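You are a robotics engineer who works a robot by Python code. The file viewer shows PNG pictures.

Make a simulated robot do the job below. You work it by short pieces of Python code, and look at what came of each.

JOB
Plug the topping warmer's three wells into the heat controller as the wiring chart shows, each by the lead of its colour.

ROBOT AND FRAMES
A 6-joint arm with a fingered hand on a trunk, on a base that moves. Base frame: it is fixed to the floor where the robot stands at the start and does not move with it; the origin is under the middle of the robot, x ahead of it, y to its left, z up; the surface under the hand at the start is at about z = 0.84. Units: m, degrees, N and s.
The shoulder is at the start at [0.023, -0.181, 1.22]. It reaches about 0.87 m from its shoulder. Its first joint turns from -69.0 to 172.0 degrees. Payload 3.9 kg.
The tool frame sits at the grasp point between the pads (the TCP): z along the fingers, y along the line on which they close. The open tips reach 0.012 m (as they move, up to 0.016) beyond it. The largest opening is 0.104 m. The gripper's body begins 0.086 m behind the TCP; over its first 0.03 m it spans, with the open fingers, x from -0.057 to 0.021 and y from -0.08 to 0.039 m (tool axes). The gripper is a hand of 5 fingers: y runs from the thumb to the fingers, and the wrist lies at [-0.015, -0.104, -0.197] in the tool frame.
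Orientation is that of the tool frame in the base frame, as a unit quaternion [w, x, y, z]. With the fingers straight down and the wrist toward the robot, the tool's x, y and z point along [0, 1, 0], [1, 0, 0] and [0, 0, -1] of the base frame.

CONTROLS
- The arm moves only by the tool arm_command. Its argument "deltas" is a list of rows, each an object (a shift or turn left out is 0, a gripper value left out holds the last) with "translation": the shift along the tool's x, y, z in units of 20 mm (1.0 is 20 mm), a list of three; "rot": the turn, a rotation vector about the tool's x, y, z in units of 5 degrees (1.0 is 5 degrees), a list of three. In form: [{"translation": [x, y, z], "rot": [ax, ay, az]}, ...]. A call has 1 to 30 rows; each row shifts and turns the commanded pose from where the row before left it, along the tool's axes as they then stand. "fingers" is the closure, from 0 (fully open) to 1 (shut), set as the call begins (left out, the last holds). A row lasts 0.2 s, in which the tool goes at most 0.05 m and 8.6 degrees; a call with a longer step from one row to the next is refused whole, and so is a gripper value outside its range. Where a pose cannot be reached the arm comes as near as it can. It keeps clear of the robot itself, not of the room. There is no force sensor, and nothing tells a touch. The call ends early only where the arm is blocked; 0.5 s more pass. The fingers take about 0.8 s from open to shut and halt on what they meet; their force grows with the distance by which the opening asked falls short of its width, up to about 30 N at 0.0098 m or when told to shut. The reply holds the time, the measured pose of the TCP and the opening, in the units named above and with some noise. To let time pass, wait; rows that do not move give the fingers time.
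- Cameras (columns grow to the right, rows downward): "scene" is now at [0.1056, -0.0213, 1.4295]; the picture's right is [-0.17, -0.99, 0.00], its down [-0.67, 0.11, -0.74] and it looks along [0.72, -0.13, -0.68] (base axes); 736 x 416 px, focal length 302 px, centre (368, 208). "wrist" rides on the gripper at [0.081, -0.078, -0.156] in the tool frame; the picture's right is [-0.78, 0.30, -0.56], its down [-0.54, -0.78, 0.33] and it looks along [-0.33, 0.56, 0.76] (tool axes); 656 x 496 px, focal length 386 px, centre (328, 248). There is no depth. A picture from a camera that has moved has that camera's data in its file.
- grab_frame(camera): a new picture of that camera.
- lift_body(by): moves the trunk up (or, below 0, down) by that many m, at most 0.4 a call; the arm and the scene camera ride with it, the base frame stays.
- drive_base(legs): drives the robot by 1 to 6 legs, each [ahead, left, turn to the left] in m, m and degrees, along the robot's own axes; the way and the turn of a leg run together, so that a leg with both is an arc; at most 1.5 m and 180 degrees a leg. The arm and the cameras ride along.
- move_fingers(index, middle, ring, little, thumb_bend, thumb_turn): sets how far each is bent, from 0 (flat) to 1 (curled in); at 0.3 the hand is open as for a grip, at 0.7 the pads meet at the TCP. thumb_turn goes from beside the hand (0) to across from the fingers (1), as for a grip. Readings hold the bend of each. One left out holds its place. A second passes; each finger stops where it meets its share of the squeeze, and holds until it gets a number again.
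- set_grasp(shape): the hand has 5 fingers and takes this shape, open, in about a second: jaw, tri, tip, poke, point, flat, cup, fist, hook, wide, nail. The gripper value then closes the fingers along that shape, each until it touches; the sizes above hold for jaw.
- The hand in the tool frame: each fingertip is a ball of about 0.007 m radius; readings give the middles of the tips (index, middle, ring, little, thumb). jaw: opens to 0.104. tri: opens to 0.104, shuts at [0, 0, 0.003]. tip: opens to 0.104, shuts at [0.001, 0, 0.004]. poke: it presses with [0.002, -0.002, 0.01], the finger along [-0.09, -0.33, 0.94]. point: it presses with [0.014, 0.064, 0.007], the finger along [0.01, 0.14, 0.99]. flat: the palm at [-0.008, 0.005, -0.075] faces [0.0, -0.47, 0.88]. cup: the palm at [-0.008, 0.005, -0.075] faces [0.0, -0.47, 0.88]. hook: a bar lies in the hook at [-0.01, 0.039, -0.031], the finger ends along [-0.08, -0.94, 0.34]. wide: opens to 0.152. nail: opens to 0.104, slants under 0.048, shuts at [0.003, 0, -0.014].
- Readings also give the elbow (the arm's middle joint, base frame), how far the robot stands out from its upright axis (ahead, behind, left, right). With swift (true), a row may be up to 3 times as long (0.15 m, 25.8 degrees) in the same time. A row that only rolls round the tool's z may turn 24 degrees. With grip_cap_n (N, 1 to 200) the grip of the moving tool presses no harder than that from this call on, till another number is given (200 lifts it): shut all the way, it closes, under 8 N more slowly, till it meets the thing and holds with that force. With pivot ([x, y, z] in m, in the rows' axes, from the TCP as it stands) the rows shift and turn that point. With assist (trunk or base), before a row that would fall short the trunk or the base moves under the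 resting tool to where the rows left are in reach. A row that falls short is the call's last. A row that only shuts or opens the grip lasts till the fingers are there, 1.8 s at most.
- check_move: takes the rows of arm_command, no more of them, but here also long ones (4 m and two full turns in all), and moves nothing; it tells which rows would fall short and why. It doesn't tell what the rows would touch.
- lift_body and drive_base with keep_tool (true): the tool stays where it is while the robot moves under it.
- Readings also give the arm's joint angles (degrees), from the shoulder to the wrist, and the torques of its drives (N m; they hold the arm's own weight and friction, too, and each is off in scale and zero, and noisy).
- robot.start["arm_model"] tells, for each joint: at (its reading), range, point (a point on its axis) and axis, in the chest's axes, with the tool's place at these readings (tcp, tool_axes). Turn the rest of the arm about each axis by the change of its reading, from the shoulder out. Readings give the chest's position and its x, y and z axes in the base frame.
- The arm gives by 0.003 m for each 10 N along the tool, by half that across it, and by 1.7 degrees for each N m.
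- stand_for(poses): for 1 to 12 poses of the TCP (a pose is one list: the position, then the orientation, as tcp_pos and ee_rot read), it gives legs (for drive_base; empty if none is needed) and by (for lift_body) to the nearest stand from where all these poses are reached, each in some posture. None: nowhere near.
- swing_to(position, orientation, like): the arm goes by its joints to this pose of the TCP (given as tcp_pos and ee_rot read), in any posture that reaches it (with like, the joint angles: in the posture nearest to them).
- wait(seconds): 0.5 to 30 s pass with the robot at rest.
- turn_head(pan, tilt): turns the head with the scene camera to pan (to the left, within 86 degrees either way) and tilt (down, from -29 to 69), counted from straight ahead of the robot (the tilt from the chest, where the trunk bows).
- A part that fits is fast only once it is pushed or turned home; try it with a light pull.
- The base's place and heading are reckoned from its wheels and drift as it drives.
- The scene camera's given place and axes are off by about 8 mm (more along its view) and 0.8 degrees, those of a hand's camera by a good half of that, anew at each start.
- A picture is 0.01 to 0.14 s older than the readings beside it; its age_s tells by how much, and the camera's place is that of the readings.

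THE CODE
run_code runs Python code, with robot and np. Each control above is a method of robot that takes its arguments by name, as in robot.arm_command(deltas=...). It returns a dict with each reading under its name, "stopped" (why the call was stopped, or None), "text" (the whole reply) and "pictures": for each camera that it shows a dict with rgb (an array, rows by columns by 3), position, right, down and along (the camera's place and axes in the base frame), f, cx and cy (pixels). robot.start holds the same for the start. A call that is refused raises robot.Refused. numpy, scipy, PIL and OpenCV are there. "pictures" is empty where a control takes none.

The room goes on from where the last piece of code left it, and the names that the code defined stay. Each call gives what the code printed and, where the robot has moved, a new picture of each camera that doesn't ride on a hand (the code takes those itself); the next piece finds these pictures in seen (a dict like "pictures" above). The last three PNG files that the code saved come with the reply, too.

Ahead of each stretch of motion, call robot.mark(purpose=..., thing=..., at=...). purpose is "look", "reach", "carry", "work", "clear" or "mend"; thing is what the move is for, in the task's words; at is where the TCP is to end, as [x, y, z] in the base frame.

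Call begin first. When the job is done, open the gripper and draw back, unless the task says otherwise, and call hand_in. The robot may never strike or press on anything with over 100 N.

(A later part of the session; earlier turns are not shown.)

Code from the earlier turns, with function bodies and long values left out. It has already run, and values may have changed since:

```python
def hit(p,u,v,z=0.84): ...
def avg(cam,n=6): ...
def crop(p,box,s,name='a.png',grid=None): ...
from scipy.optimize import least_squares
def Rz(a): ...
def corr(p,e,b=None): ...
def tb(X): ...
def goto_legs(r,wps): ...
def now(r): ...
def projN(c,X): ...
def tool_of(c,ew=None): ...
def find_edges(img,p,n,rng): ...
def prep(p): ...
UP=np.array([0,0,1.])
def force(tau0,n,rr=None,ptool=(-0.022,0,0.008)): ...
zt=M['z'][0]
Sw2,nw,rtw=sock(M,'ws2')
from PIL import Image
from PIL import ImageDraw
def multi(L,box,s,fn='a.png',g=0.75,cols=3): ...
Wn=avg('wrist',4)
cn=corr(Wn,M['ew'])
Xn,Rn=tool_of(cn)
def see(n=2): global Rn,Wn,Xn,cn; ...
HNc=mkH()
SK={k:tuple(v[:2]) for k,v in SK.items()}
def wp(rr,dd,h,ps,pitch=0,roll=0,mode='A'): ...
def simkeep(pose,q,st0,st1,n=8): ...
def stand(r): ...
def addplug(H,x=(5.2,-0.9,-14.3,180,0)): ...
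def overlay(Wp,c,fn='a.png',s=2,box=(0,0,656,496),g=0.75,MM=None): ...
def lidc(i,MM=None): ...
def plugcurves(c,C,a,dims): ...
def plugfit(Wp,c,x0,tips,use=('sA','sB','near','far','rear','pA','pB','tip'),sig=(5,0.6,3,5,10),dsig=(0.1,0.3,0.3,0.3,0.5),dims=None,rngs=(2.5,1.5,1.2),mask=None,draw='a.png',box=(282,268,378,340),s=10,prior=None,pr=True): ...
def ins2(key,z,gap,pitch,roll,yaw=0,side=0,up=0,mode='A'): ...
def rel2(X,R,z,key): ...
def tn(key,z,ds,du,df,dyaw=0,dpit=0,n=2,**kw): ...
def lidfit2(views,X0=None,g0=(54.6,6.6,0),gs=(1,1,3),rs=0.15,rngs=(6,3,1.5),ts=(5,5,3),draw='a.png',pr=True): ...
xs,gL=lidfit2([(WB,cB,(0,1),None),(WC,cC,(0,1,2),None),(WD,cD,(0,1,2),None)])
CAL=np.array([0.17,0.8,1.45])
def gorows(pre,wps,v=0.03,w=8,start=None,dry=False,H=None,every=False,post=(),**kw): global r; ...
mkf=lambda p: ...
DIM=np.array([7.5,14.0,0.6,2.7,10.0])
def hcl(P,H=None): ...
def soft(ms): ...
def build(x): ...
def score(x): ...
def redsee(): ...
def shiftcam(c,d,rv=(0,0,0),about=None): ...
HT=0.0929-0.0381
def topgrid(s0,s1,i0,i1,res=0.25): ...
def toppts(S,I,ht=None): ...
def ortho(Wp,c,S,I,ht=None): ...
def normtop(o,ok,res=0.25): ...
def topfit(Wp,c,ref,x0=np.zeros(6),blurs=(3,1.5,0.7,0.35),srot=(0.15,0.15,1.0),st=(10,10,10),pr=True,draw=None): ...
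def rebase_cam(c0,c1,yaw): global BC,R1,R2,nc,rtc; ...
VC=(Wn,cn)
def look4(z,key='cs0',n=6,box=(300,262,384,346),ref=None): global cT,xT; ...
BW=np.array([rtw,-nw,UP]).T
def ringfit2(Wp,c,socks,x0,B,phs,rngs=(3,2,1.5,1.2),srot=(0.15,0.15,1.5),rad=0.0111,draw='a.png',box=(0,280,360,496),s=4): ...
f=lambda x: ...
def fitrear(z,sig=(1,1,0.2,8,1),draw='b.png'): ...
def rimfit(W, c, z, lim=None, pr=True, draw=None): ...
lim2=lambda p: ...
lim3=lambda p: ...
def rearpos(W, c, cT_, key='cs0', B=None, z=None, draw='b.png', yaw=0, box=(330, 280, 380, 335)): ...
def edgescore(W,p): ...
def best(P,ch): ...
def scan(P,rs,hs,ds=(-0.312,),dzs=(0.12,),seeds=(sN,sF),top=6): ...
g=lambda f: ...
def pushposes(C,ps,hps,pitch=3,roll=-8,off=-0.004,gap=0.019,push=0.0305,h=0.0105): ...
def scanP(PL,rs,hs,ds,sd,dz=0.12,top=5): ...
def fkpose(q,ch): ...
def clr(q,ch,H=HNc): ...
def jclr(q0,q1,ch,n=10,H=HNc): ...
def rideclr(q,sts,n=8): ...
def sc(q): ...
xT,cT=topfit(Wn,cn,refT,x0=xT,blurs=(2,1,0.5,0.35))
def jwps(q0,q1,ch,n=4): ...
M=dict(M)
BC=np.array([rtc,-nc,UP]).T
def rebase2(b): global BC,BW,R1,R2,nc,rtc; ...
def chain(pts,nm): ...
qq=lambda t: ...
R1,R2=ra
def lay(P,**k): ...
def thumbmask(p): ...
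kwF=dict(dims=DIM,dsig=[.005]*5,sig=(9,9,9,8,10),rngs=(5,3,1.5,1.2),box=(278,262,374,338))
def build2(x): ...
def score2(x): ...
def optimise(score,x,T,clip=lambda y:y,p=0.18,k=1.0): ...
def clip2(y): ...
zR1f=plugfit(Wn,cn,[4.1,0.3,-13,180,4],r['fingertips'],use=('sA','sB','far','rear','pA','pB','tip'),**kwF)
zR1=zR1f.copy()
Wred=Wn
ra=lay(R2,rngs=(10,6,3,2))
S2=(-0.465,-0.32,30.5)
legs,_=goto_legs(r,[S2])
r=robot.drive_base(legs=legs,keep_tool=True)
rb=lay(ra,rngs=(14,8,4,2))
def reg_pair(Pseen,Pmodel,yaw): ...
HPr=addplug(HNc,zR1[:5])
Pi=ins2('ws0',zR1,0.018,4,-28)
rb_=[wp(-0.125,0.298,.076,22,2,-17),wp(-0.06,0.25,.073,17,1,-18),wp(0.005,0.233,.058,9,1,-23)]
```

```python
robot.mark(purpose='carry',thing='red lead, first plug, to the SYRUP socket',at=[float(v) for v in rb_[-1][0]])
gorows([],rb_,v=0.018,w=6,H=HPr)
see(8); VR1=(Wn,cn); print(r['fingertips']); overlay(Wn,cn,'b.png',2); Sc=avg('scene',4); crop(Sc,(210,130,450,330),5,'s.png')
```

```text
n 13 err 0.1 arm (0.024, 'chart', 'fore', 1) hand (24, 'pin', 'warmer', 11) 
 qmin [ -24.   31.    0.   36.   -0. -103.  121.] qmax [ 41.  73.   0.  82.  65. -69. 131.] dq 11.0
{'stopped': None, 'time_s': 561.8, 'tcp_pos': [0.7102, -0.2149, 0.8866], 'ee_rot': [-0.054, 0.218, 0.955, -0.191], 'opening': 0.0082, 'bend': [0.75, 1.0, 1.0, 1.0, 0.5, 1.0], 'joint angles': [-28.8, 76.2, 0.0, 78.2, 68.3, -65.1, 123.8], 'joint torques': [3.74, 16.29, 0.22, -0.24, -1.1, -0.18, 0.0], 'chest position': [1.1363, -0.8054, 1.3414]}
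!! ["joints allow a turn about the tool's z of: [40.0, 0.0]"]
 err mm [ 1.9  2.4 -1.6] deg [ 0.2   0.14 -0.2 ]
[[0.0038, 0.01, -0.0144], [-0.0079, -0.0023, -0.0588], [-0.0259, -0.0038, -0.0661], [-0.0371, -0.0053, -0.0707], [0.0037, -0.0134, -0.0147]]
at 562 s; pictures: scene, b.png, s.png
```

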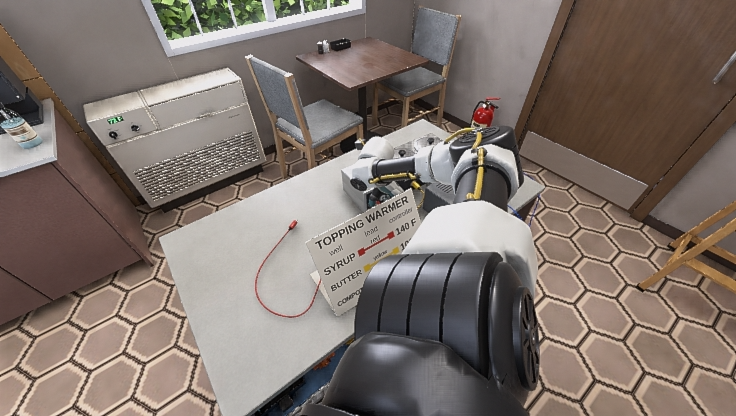

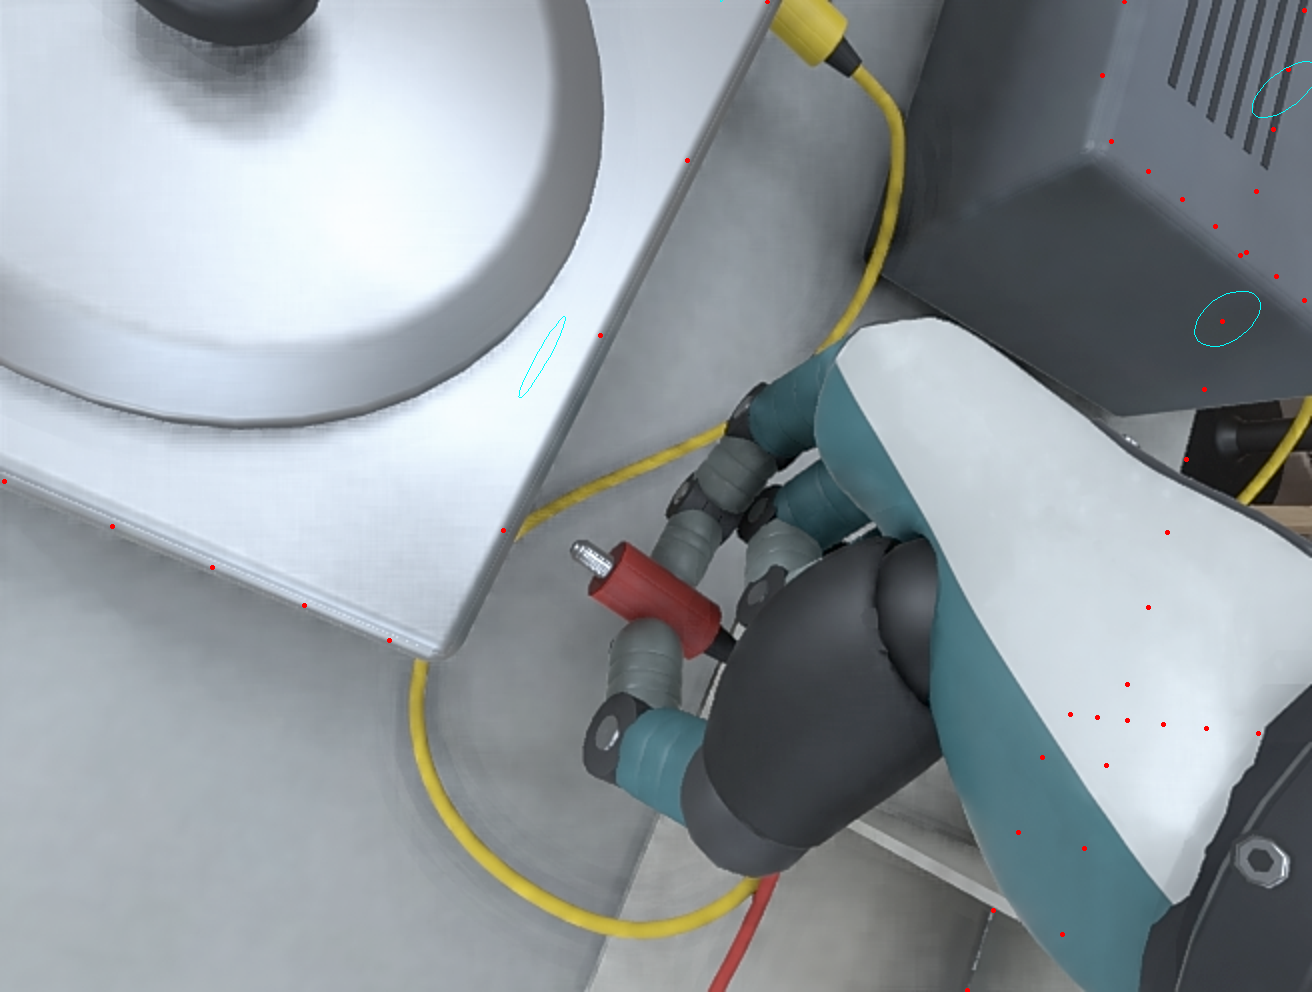

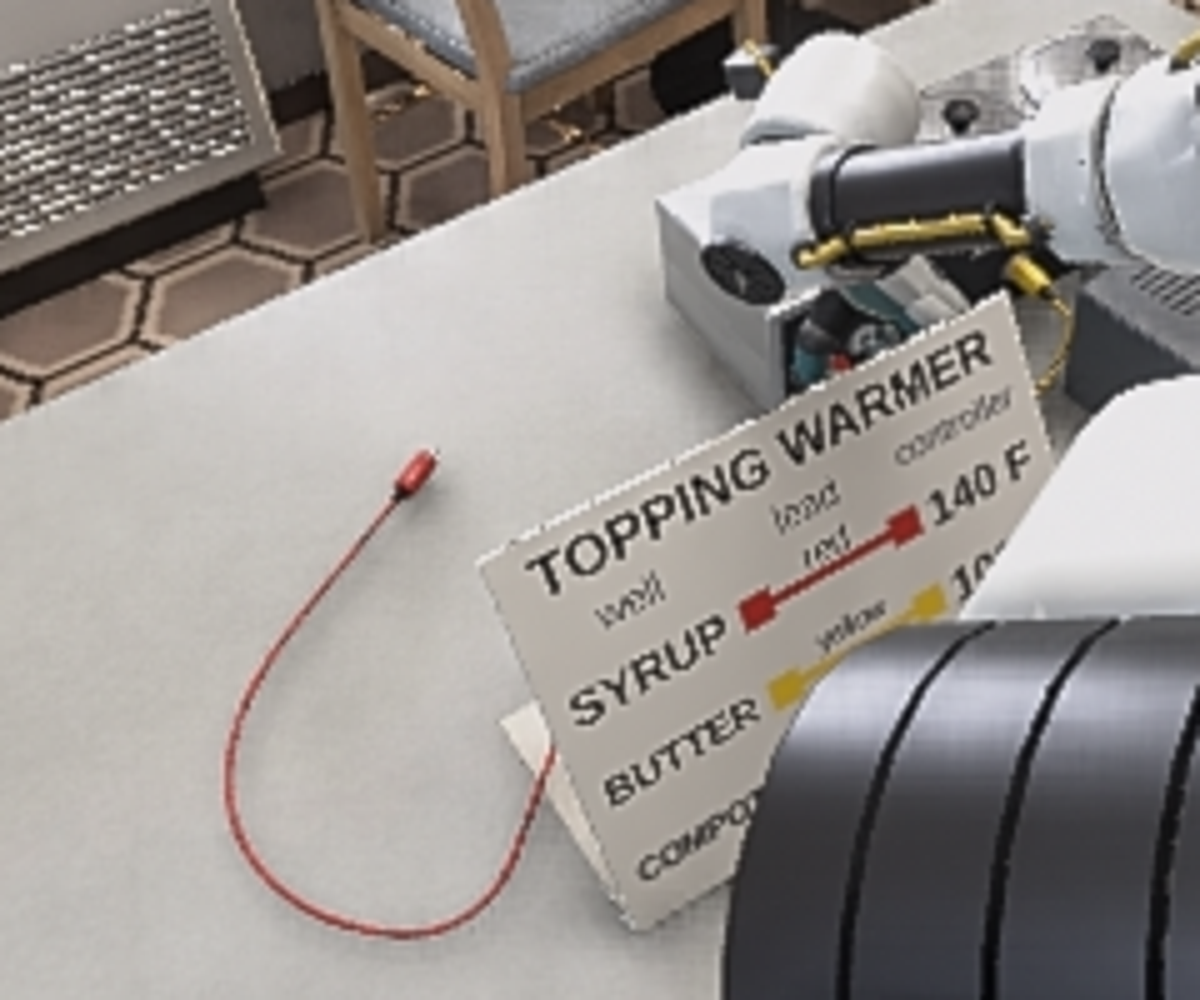

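```python
xs_,g_=lidfit2([(Wn,cn,(0,),None)],X0=[[0,0,0,0,0,0]],g0=gL,gs=(0.01,0.01,0.01),rngs=(14,8,4,1.5),draw='b.png')
zR1=plugfit(Wn,cn,[4.4,0.3,-12.4,176,2],r['fingertips'],use=('sA','sB','far','rear','pA','pB','tip'),**kwF)
```

```text
0 [ 0.27 -3.29 -0.57  0.   -0.01 -0.11] sd [0.4  0.68 0.35 0.15 0.14 0.3 ] [(0, 60)]
g [54.94  5.83  0.46] [0.01 0.01 0.01] rms 0.26
x [  4.89   0.35 -11.8  177.06   1.1 ] dims [ 7.5 14.   0.6  2.7 10. ] sd [0.21 0.23 0.39 0.61 1.01] rms 0.35 tip [ 28.9   1.6 -11.3]
at 562 s; pictures: b.png, a.png
```

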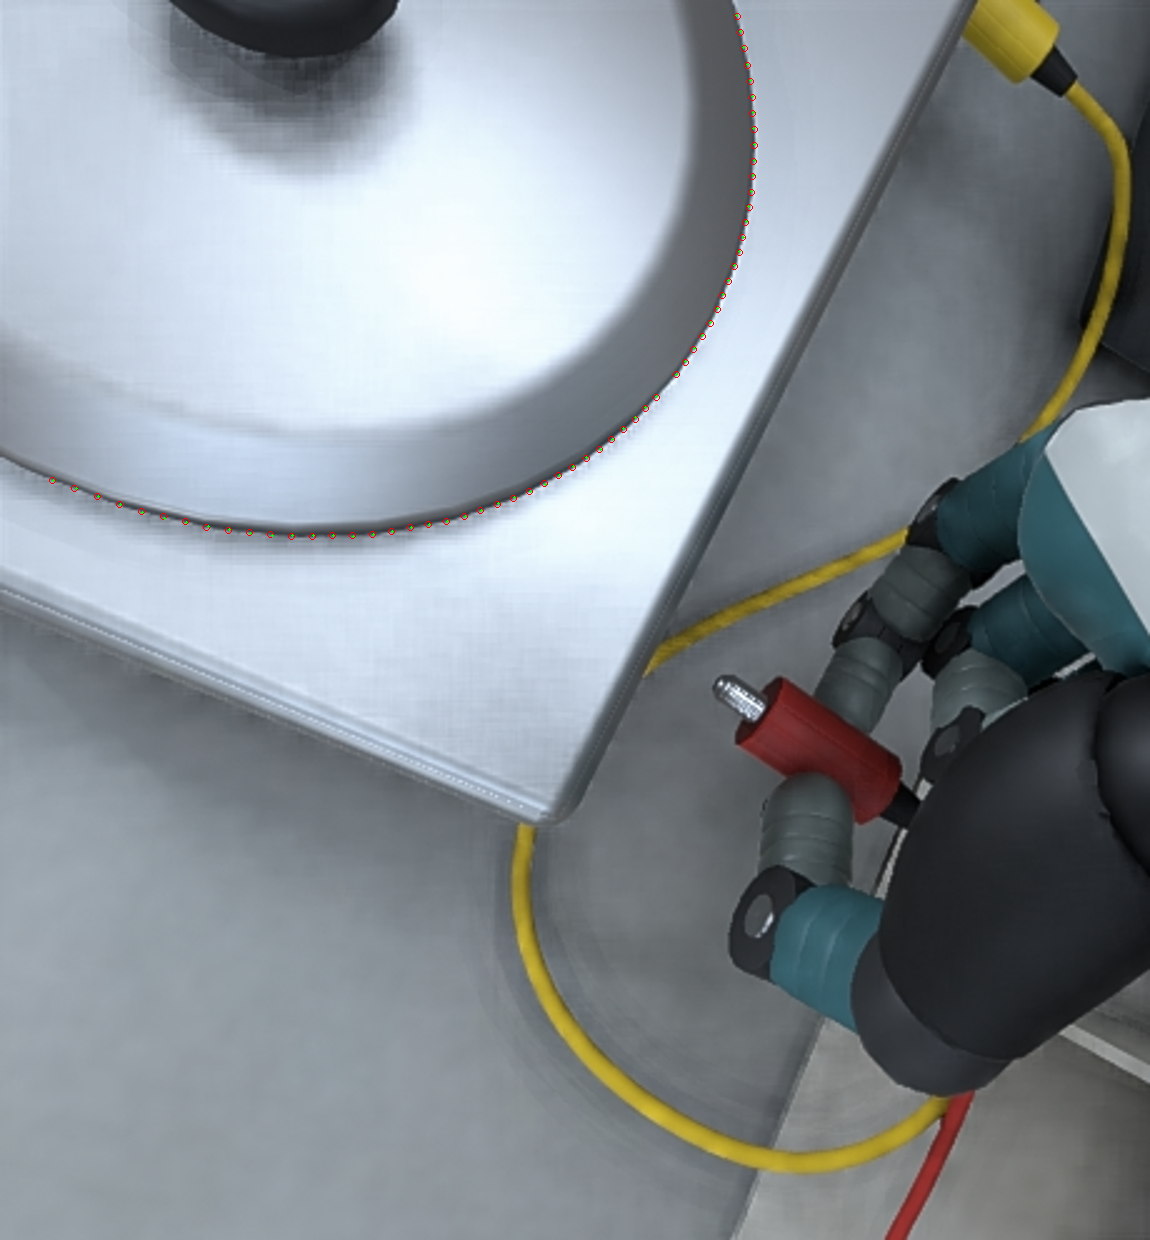

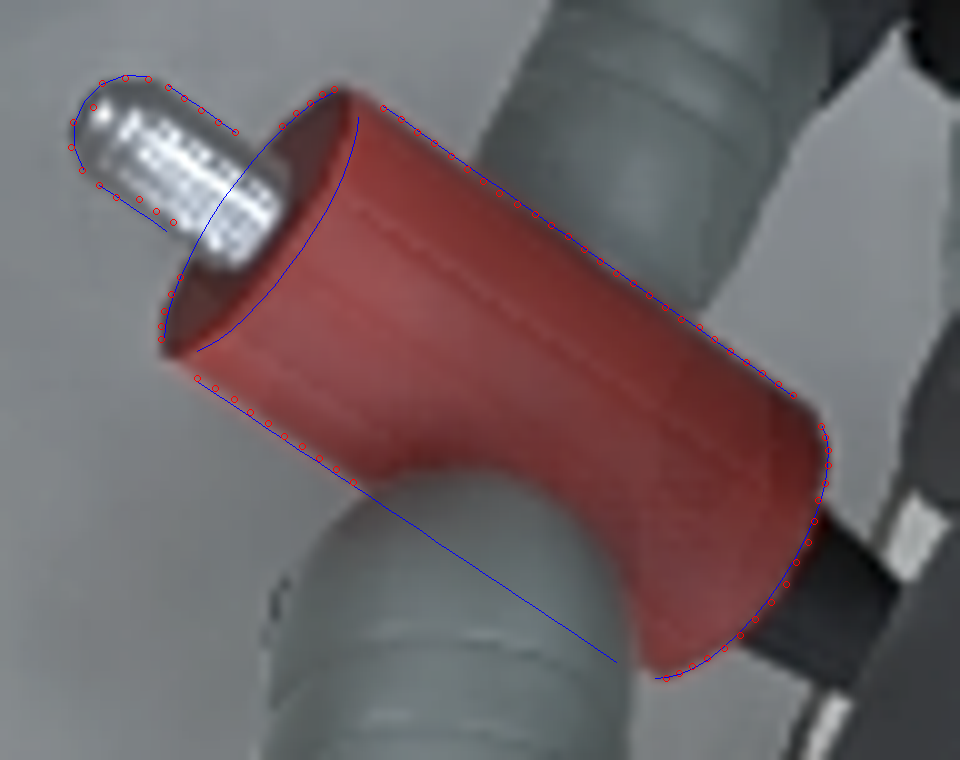

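```python
def lidcam(c,x):
    # camera as it stands in the model's frame, from a lid fit x (offset of the warmer)
    o=x[:3]-CAL; return shiftcam(c,-BW@o/1000,-BW@np.array(x[3:6]),about=lidc(1)) if False else shiftcam(c,-BW@o/1000)
Y1C=np.array([-0.8,-14.4,-0.4]); Y1A=np.array([np.sin(np.radians(2.0)),1,np.sin(np.radians(2.5))]); Y1A/=np.linalg.norm(Y1A)
def y1edges(Wp,c,rngs=(4,2,1.2),draw='a.png'):
    im=prep(Wp); S=SK['ws1'][0]; x=np.zeros(2)
    cur=lambda x:plugcurves(c,S+BW@(Y1C+np.r_[0,x[0],x[1]])/1000,BW@Y1A,DIM)
    ed=projN(c,np.array([S+UP*(0.0919-0.0381-0.002)+rtw*t+nw*0.0006 for t in (-0.06,0.0)])); nn=np.array([-(ed[1]-ed[0])[1],(ed[1]-ed[0])[0]]); nn/=np.linalg.norm(nn); nn*=np.sign((np.array([600,300])-ed[0])@nn)
    for rg in rngs:
        E=[]
        for k in ('sA','sB','rear'):
            p=projN(c,cur(x)[k]); t=np.gradient(p,axis=0); t/=np.linalg.norm(t,axis=1)[:,None]; n_=np.c_[-t[:,1],t[:,0]]; q,st=find_edges(im,p,n_,rg)
            ok=(st>6)&(p[:,1]>4)&((p-ed[0])@nn>4); E.append((k,ok,q,n_))
        s=least_squares(lambda x:np.concatenate([((projN(c,cur(x)[k])-q)*n_).sum(1)[ok]/0.4 for k,ok,q,n_ in E]),x+1e-3,loss='soft_l1'); x=s.x
    print('y1 seen at in %.2f up %.2f'%tuple(x),[(k,int(ok.sum())) for k,ok,q,n_ in E],'rms %.2f'%(0.4*np.sqrt(np.mean(s.fun**2))))
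    if draw:
        u=projN(c,(S+nw*0.02)[None])[0].astype(int); box=(u[0]-35,max(0,u[1]-30),u[0]+40,max(0,u[1]-30)+65); sc=12
        I_=Image.fromarray((255*(Wp['rgb']/255.)**0.7).astype(np.uint8)).crop(box).resize((75*sc,65*sc),Image.BICUBIC); d=ImageDraw.Draw(I_); o=np.array(box[:2])
        for k,ok,q,n_ in E:
            d.line([tuple(v) for v in (projN(c,cur(x)[k])-o)*sc],fill='blue')
            for a,b in (q[ok]-o)*sc: d.ellipse((a-3,b-3,a+3,b+3),outline='red')
        I_.save(draw)
    return x
cW=lidcam(cn,xs_[0]); y1edges(Wn,cW)
```

```text
y1 seen at in -0.09 up 1.71 [('sA', 4), ('sB', 12), ('rear', 19)] rms 0.26
at 562 s; pictures: a.png
```

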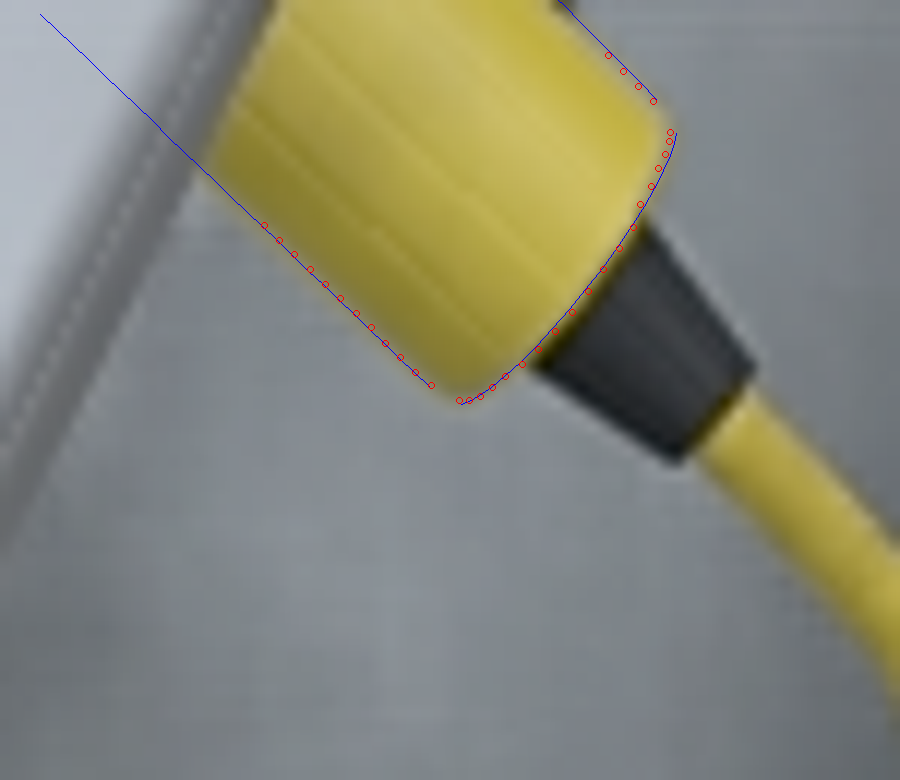

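```python
CAL=np.array([0.17,0.8,0.0])
o=xs_[0][:3]-CAL; dv=BW@np.r_[o[:2],0]/1000; rebase2([-dv[0],-dv[1],0])
zR1[:5]=[4.9,0.3,-12.3,177,1.5]; HPr=addplug(HNc,zR1[:5])
Pi=ins2('ws0',zR1,0.017,3.5,-28,yaw=2.5,up=-0.001); rel2(*Pi,zR1,'ws0')
robot.mark(purpose='carry',thing='red lead, first plug, to the SYRUP socket',at=[float(v) for v in Pi[0]])
gorows([],[Pi],v=0.012,w=4,H=HPr)
def look5(z,lids=(0,1),fit=True,n=8):
    global xL,cT
    see(n); xs_,_=lidfit2([(Wn,cn,lids,None)],X0=[xL],g0=gL,gs=(0.01,0.01,0.01),rngs=(8,4,1.5),draw='b.png'); xL=xs_[0]; cT=lidcam(cn,xL)
    y1edges(Wn,cT,draw=None); print('rigid',end=' '); rel2(*tool_of(cT),z,'ws0'); print('q',r['joint angles'])
xL=np.r_[CAL[:2],-0.5,0,0,0]; look5(zR1)
z1=plugfit(Wn,cn,zR1[:5],r['fingertips'],use=('sA','sB','far','rear','pA','pB','tip'),**kwF); rel2(*tool_of(cT),z1,'ws0')
```

```text
pin tip: side 0.0 up -1.0 gap 17.0 | yaw -1.1 pitch(up) 0.4
n 6 err 0.0 arm (0.03, 'chart', 'bracket', 6) hand (19, 'pin', 'warmer', 5) 
 qmin [-25.  69.   0.  62.  65. -68. 100.] qmax [-19.  73.   0.  76.  70. -61. 121.] dq 5.0
{'stopped': None, 'time_s': 563.7, 'tcp_pos': [0.7229, -0.1755, 0.8678], 'ee_rot': [-0.067, 0.16, 0.956, -0.235], 'opening': 0.0087, 'bend': [0.75, 1.0, 1.0, 1.0, 0.5, 1.0], 'joint angles': [-22.1, 70.8, 0.0, 64.4, 71.8, -60.3, 101.9], 'joint torques': [2.37, 18.58, 0.33, 0.06, -1.12, 0.13, 0.04], 'chest position': [1.1364, -0.8052, 1.3415]}
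!! ["joints allow a turn about the tool's z of: [20.0, -40.0]"]
 err mm [-0.3 -0.6 -0.4] deg [-0.12 -0.02  0.04]
0 [-0.01 -0.02 -0.11  0.01  0.02  0.1 ] sd [0.37 0.65 0.37 0.15 0.15 0.29] [(0, 58)]
g [54.94  5.83  0.46] [0.01 0.01 0.01] rms 0.31
y1 seen at in -0.53 up 0.27 [('sA', 16), ('sB', 13), ('rear', 19)] rms 0.36
rigid pin tip: side 0.7 up -1.8 gap 16.4 | yaw -1.2 pitch(up) 0.2
q [-22.1, 70.8, 0.0, 64.4, 71.8, -60.3, 101.9]
x [  3.65   0.84 -11.31 178.57  -0.9 ] dims [ 7.5 14.   0.6  2.7 10. ] sd [0.29 0.3  0.52 0.61 1.1 ] rms 0.37 tip [ 27.6   1.4 -11.7]
pin tip: side 0.6 up -1.8 gap 17.7 | yaw -0.9 pitch(up) 3.0
at 565 s; pictures: scene, b.png, a.png
```

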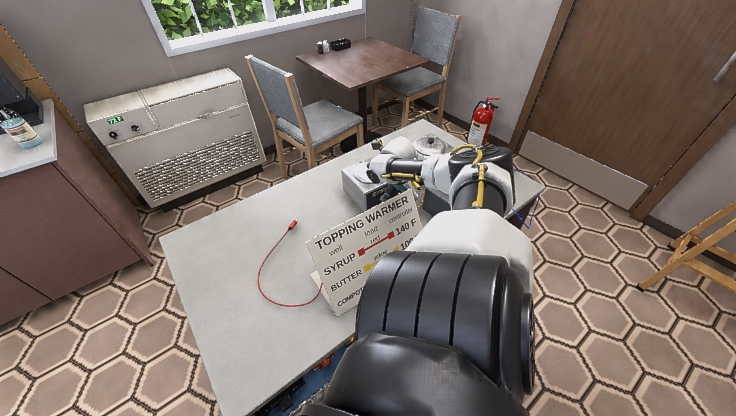

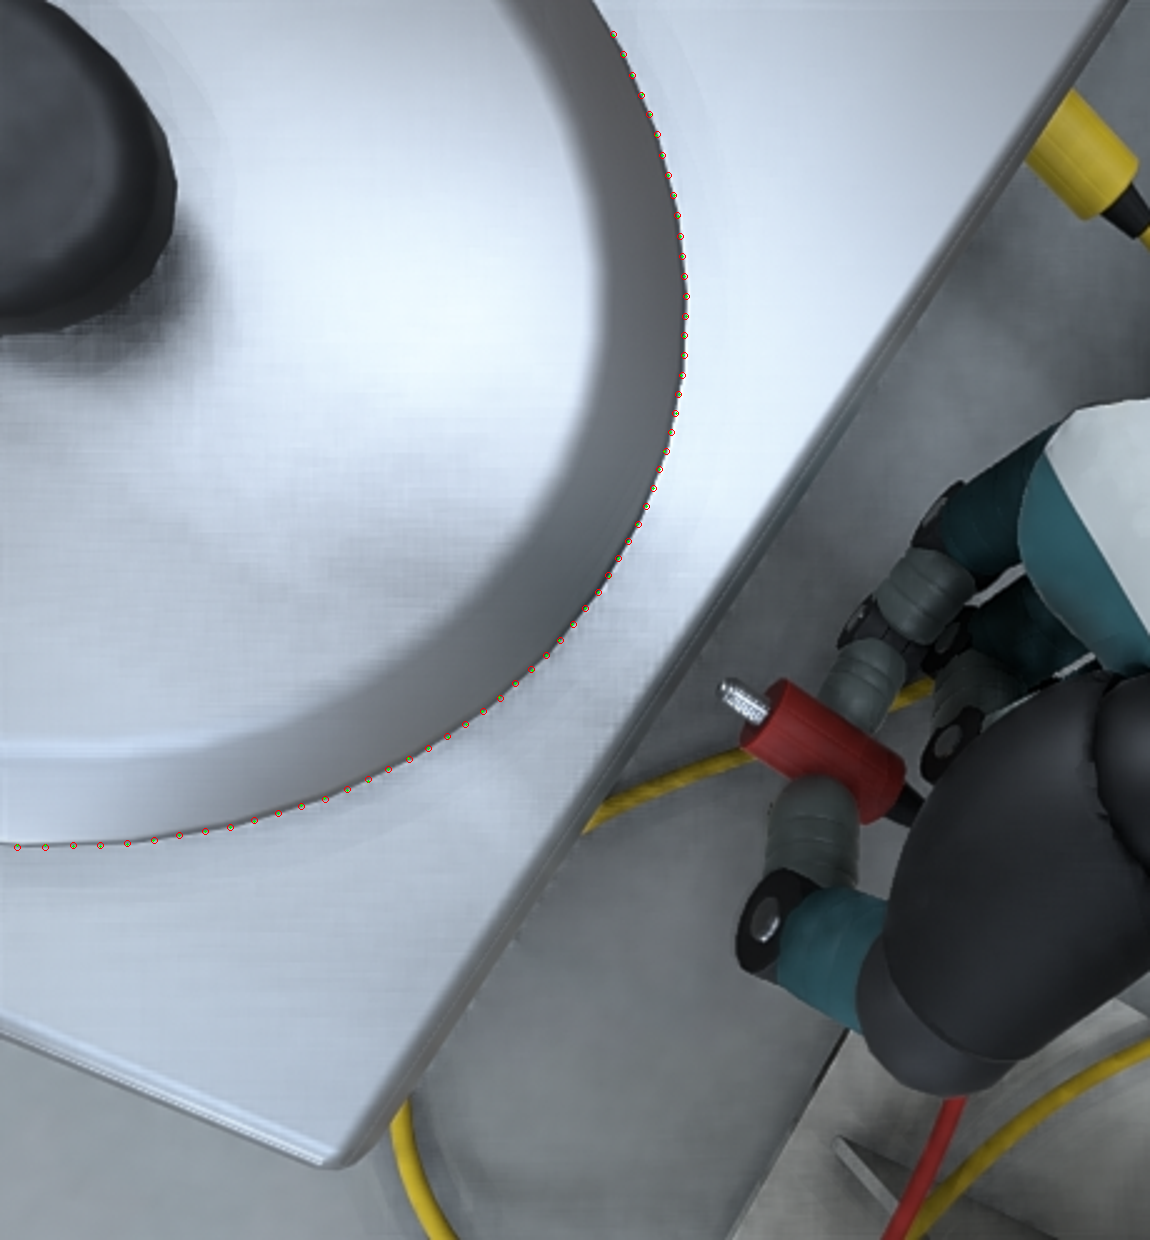

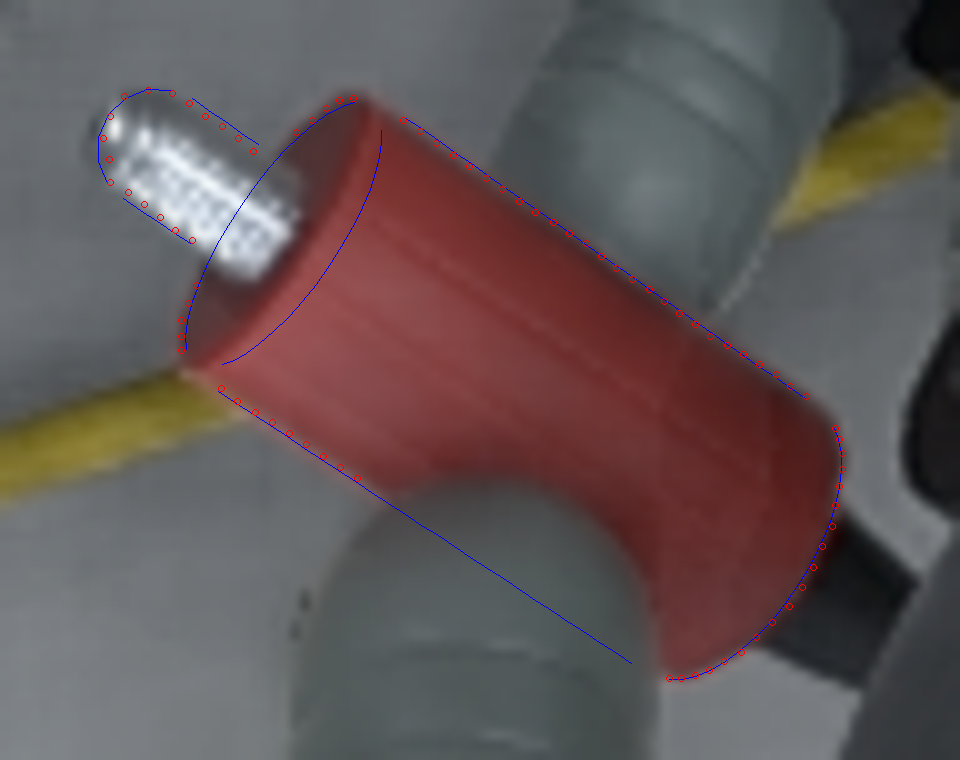

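```python
VR2=(Wn,cn,cT)
def gam(W,g=0.6):
    q=dict(W); q['rgb']=(255*(W['rgb']/255.)**g); return q
for nm,(W,c) in (('bright',(Wred,corr(Wred,M['ew']))),('VR1',VR1),('now',(Wn,cn))):
    for use in (('sA','sB','far','rear','pA','pB','tip'),('sA','sB','far','rear'),('sA','sB','far','near','rear','pA','pB','tip')):
        print(nm,len(use),end=' '); z1=plugfit(W,c,[4.3,0.3,-12.4,178 if nm!='bright' else 182,1],r['fingertips'],use=use,dims=DIM,dsig=[.15,.1,.005,.1,.1],sig=(9,9,0.05,8,10),rngs=(3,2,1.5,1.2),draw=None)
        if nm=='now': print('        ',end=''); rel2(*tool_of(cT),z1,'ws0')
multi([Wred,VR1[0],Wn,VC[0]],(280,265,370,335),7,'a.png',g=0.55,cols=2)
```

```text
bright 7 x [  4.26   0.2  -12.4  182.47   1.99] dims [ 7.43 14.09  0.6   2.69  9.94] sd [0.05 0.05 0.05 0.61 1.08] rms 0.18 tip [ 28.3  -0.8 -11.6]
bright 4 x [  4.31   0.21 -12.4  181.55   3.41] dims [ 7.42 14.09  0.6   2.7  10.  ] sd [0.06 0.05 0.05 0.81 1.44] rms 0.12 tip [ 28.3  -0.4 -11. ]
bright 8 x [  4.31   0.2  -12.4  181.27   4.33] dims [ 7.41 14.09  0.6   2.68  9.77] sd [0.05 0.05 0.05 0.28 0.44] rms 0.20 tip [ 28.1  -0.3 -10.6]
VR1 7 x [  5.16   0.1  -12.4  178.     0.83] dims [ 7.3  14.16  0.6   1.93 10.  ] sd [0.05 0.05 0.05 0.64 1.05] rms 0.28 tip [ 29.3   0.9 -12.1]
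VR1 4 x [  5.18   0.1  -12.4  177.37   0.93] dims [ 7.32 14.14  0.6   2.7  10.  ] sd [0.06 0.05 0.05 0.98 1.57] rms 0.15 tip [ 29.3   1.2 -12. ]
VR1 8 x [  5.19   0.09 -12.4  176.76   2.66] dims [ 7.31 14.12  0.6   1.95  9.91] sd [0.05 0.05 0.05 0.32 0.43] rms 0.28 tip [ 29.2   1.4 -11.3]
now 7 x [  4.23   0.29 -12.4  179.21  -1.59] dims [ 7.31 14.18  0.6   2.35  9.81] sd [0.06 0.05 0.05 0.81 1.35] rms 0.22 tip [ 28.2   0.6 -13.1]
        pin tip: side 0.5 up -0.2 gap 17.2 | yaw -0.7 pitch(up) 3.9
now 4 x [  4.31   0.28 -12.4  178.32   0.59] dims [ 7.31 14.15  0.6   2.7  10.  ] sd [0.06 0.05 0.05 0.9  1.46] rms 0.17 tip [ 28.4   1.  -12.2]
        pin tip: side 0.4 up -1.1 gap 16.9 | yaw -0.4 pitch(up) 1.6
now 8 x [  4.31   0.29 -12.4  177.21   2.05] dims [ 7.32 14.11  0.6   2.38  9.36] sd [0.05 0.05 0.05 0.3  0.43] rms 0.24 tip [ 27.7   1.4 -11.6]
        pin tip: side 0.6 up -1.9 gap 17.6 | yaw -0.7 pitch(up) -0.2
at 565 s; pictures: a.png
```

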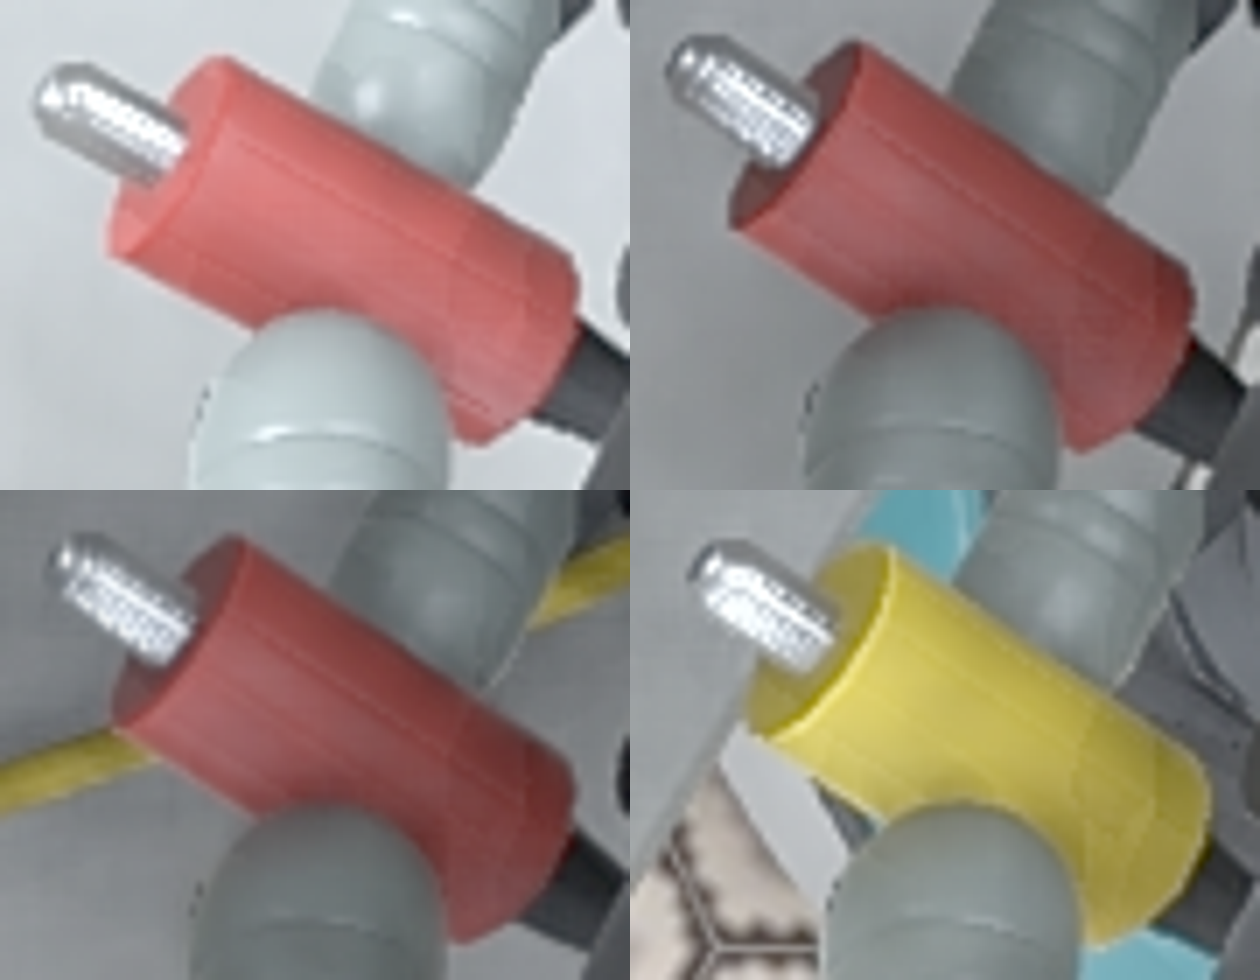

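```python
zR1[:5]=[4.3,0.3,-12.4,177.8,1.0]; rel2(*tool_of(cT),zR1,'ws0'); Wref=Wn
robot.mark(purpose='work',thing='red plug into the SYRUP socket',at=[float(v) for v in ins2('ws0',zR1,-0.010,3.5,-28)[0]])
tn('ws0',zR1,-0.5,0.2,14.0,dyaw=0.6,n=4); tau0=list(r['joint torques'])
look5(zR1)
def topmask(key,hh,B,m=3):
    S,n=SK[key]; ed=projN(cT,np.array([S+UP*(hh-0.002)+B[:,0]*t+n*0.0006 for t in (-0.02,0.02)])); nn=np.array([-(ed[1]-ed[0])[1],(ed[1]-ed[0])[0]]); nn/=np.linalg.norm(nn); nn*=np.sign((np.array([420,360])-ed[0])@nn)
    return lambda p:(p-ed[0])@nn<m
def sidefit(z,key='ws0',sig=(2,1,0.05,8,0.3),draw='a.png'):
    hh,B=((0.0538,BW) if key[0]=='w' else (HT,BC))
    z1=plugfit(Wn,cn,z[:5],r['fingertips'],use=('sA','sB','rear'),sig=sig,mask=topmask(key,hh,B,4),draw=draw,dims=np.r_[7.33,14.1,DIM[2:]],dsig=[.005]*5,rngs=(4,2,1.5,1.2),box=(278,262,374,338)); z1[5:]=DIM
    print('fit  ',end=' '); rel2(*tool_of(cT),z1,key); return z1
z1=sidefit(zR1)
```

```text
pin tip: side 0.6 up -1.4 gap 17.0 | yaw -0.7 pitch(up) 1.0
566.1 None 0.0088 [3.14, 18.84, 0.19, 0.69, -1.15, 0.07, 0.05] [0.0043, 0.0096, -0.015] [0.0025, -0.0147, -0.0156] []
0 [-0.18  0.25 -0.54 -0.   -0.01 -0.02] sd [0.36 0.62 0.35 0.15 0.14 0.28] [(0, 70)]
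g [54.94  5.83  0.46] [0.01 0.01 0.01] rms 0.31
y1 seen at in 0.07 up 0.29 [('sA', 8), ('sB', 4), ('rear', 19)] rms 0.31
rigid pin tip: side -0.6 up -2.0 gap 1.5 | yaw -0.2 pitch(up) 1.0
q [-10.7, 65.9, 0.0, 57.7, 64.8, -65.8, 96.0]
x [  4.15   0.24 -12.4  178.82   0.94] dims [ 7.33 14.1   0.6   2.7  10.  ] sd [0.07 0.08 0.05 0.68 0.3 ] rms 0.24 tip [ 28.2   0.7 -12. ]
fit   pin tip: side -1.0 up -1.7 gap 1.7 | yaw 0.7 pitch(up) 1.5
at 566 s; pictures: scene, b.png, a.png
```

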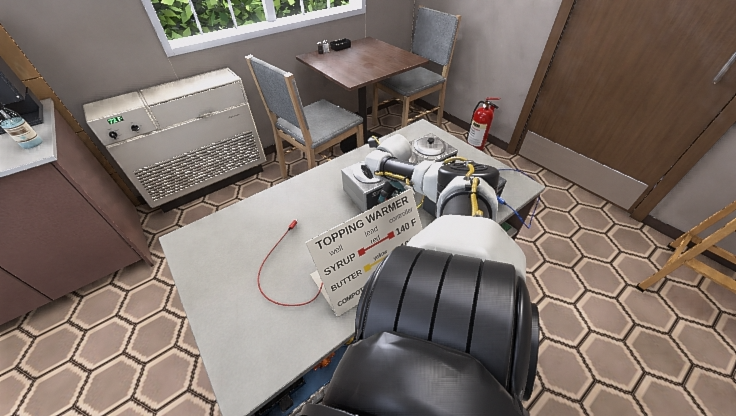

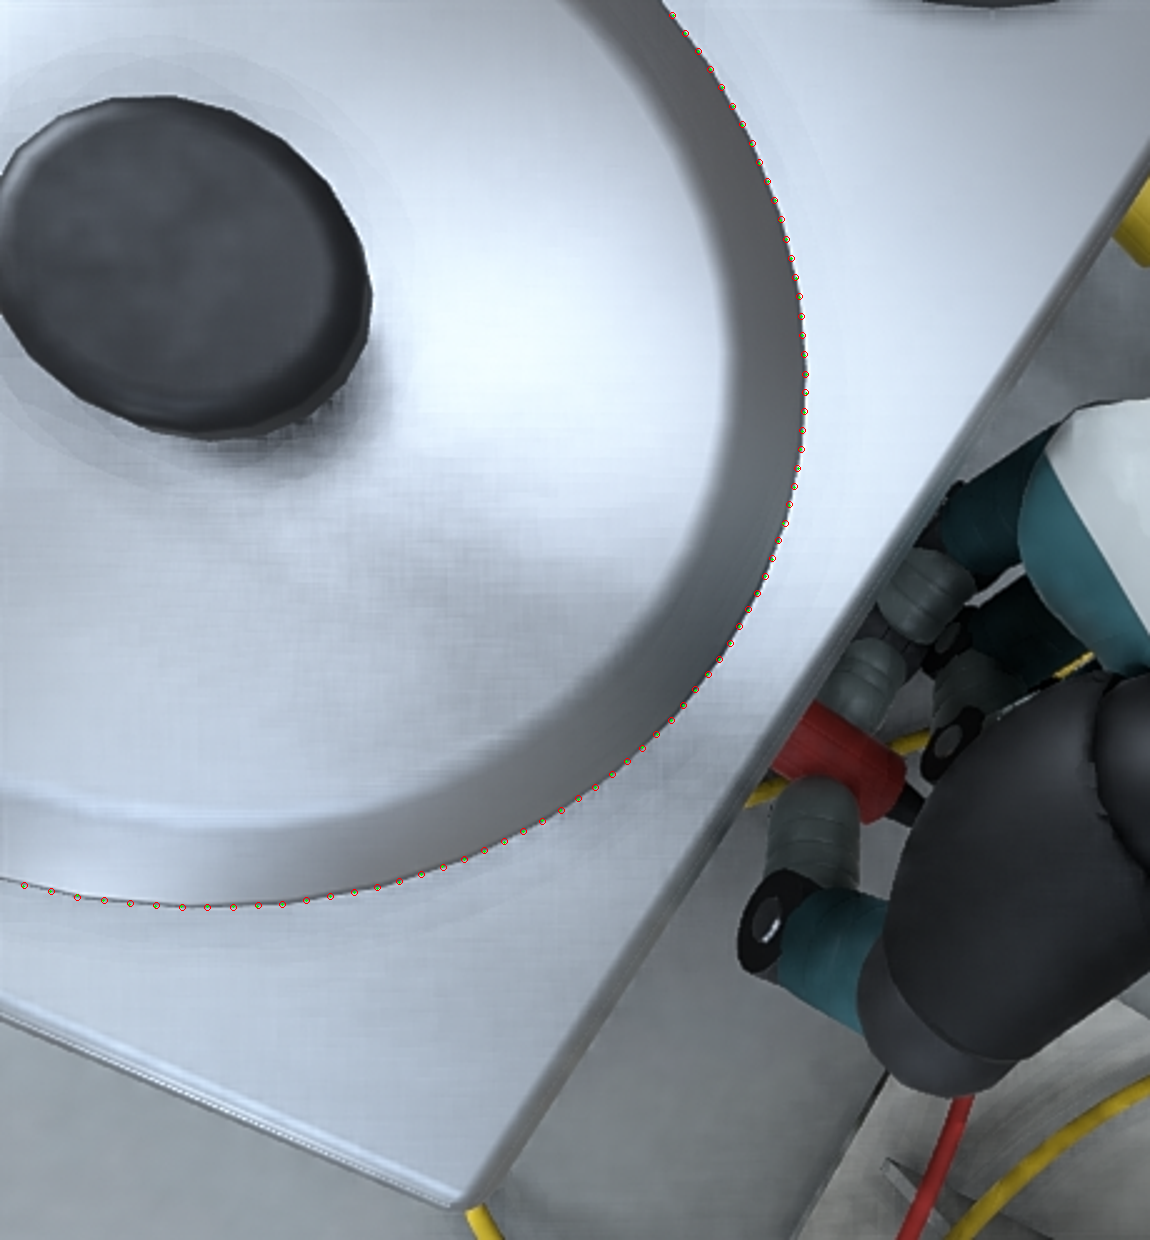

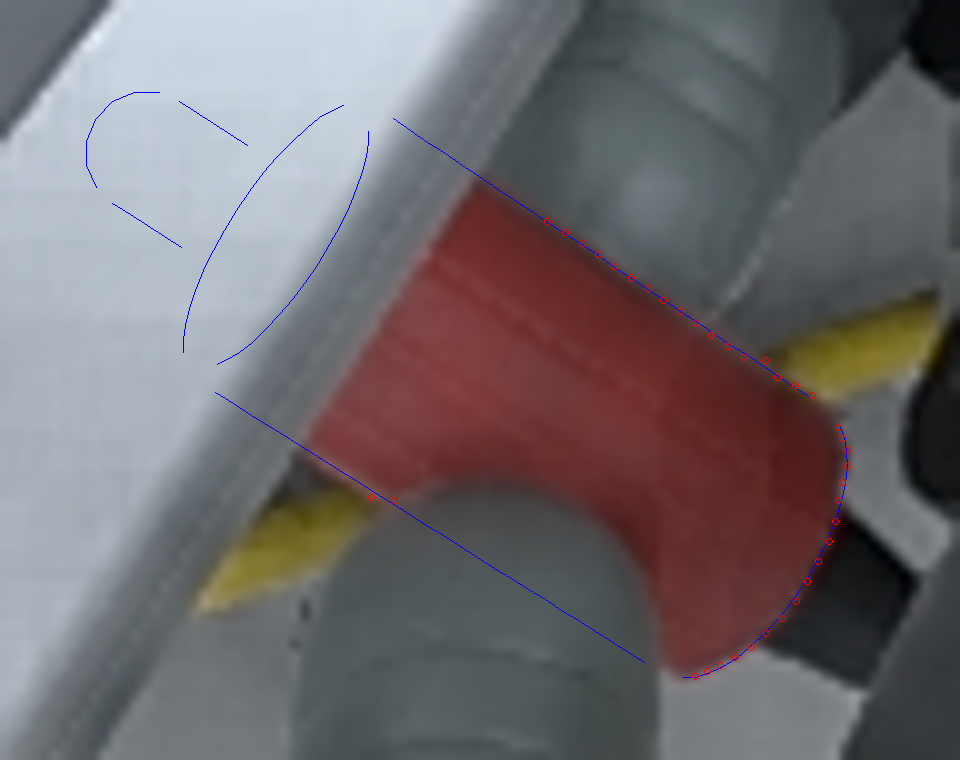

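```python
zR1[:5]=[4.2,0.27,-12.4,178.4,1.0]
def rows_w(key,steps):
    n=SK[key][1]; rt_=np.cross(-n,UP); return [{'translation':list(map(float,Rn.T@((rt_*a+UP*b-n*c)/1000)/0.02))} for a,b,c in steps]
r=robot.arm_command(deltas=rows_w('ws0',[(0.6,1.0,0),(0,0,1.5),(0,0,1.7),(0,0,1.7)])); print(r['opening'],r['fingertips'][0],r['fingertips'][4])
force(tau0,nw,ptool=(0.028,0,-0.013)); look5(zR1); z1=sidefit(zR1)
```

```text
0.009 [0.0035, 0.0096, -0.0136] [0.0019, -0.0136, -0.0147]
hand pushes: in 2.2 right -0.7 up 1.8 N sd [0.8 0.6 1.7]
0 [ 0.69  0.61  0.9  -0.04 -0.31 -0.05] sd [0.12 0.22 0.41 0.15 0.21 0.07] [(0, 73), (1, 19)]
g [54.94  5.83  0.46] [0.01 0.01 0.01] rms 0.3
y1 seen at in -0.15 up -0.56 [('sA', 7), ('sB', 2), ('rear', 19)] rms 0.29
rigid pin tip: side 1.8 up -1.8 gap -1.4 | yaw 0.2 pitch(up) 1.2
q [-7.5, 64.7, 0.0, 55.2, 63.1, -67.0, 94.0]
x [  3.39   0.27 -12.4  182.44   1.01] dims [ 7.33 14.1   0.6   2.7  10.  ] sd [0.07 0.12 0.05 0.88 0.3 ] rms 0.13 tip [ 27.5  -0.8 -12. ]
fit   pin tip: side 0.3 up -1.1 gap -0.6 | yaw 3.8 pitch(up) 3.1
at 567 s; pictures: scene, b.png, a.png
```

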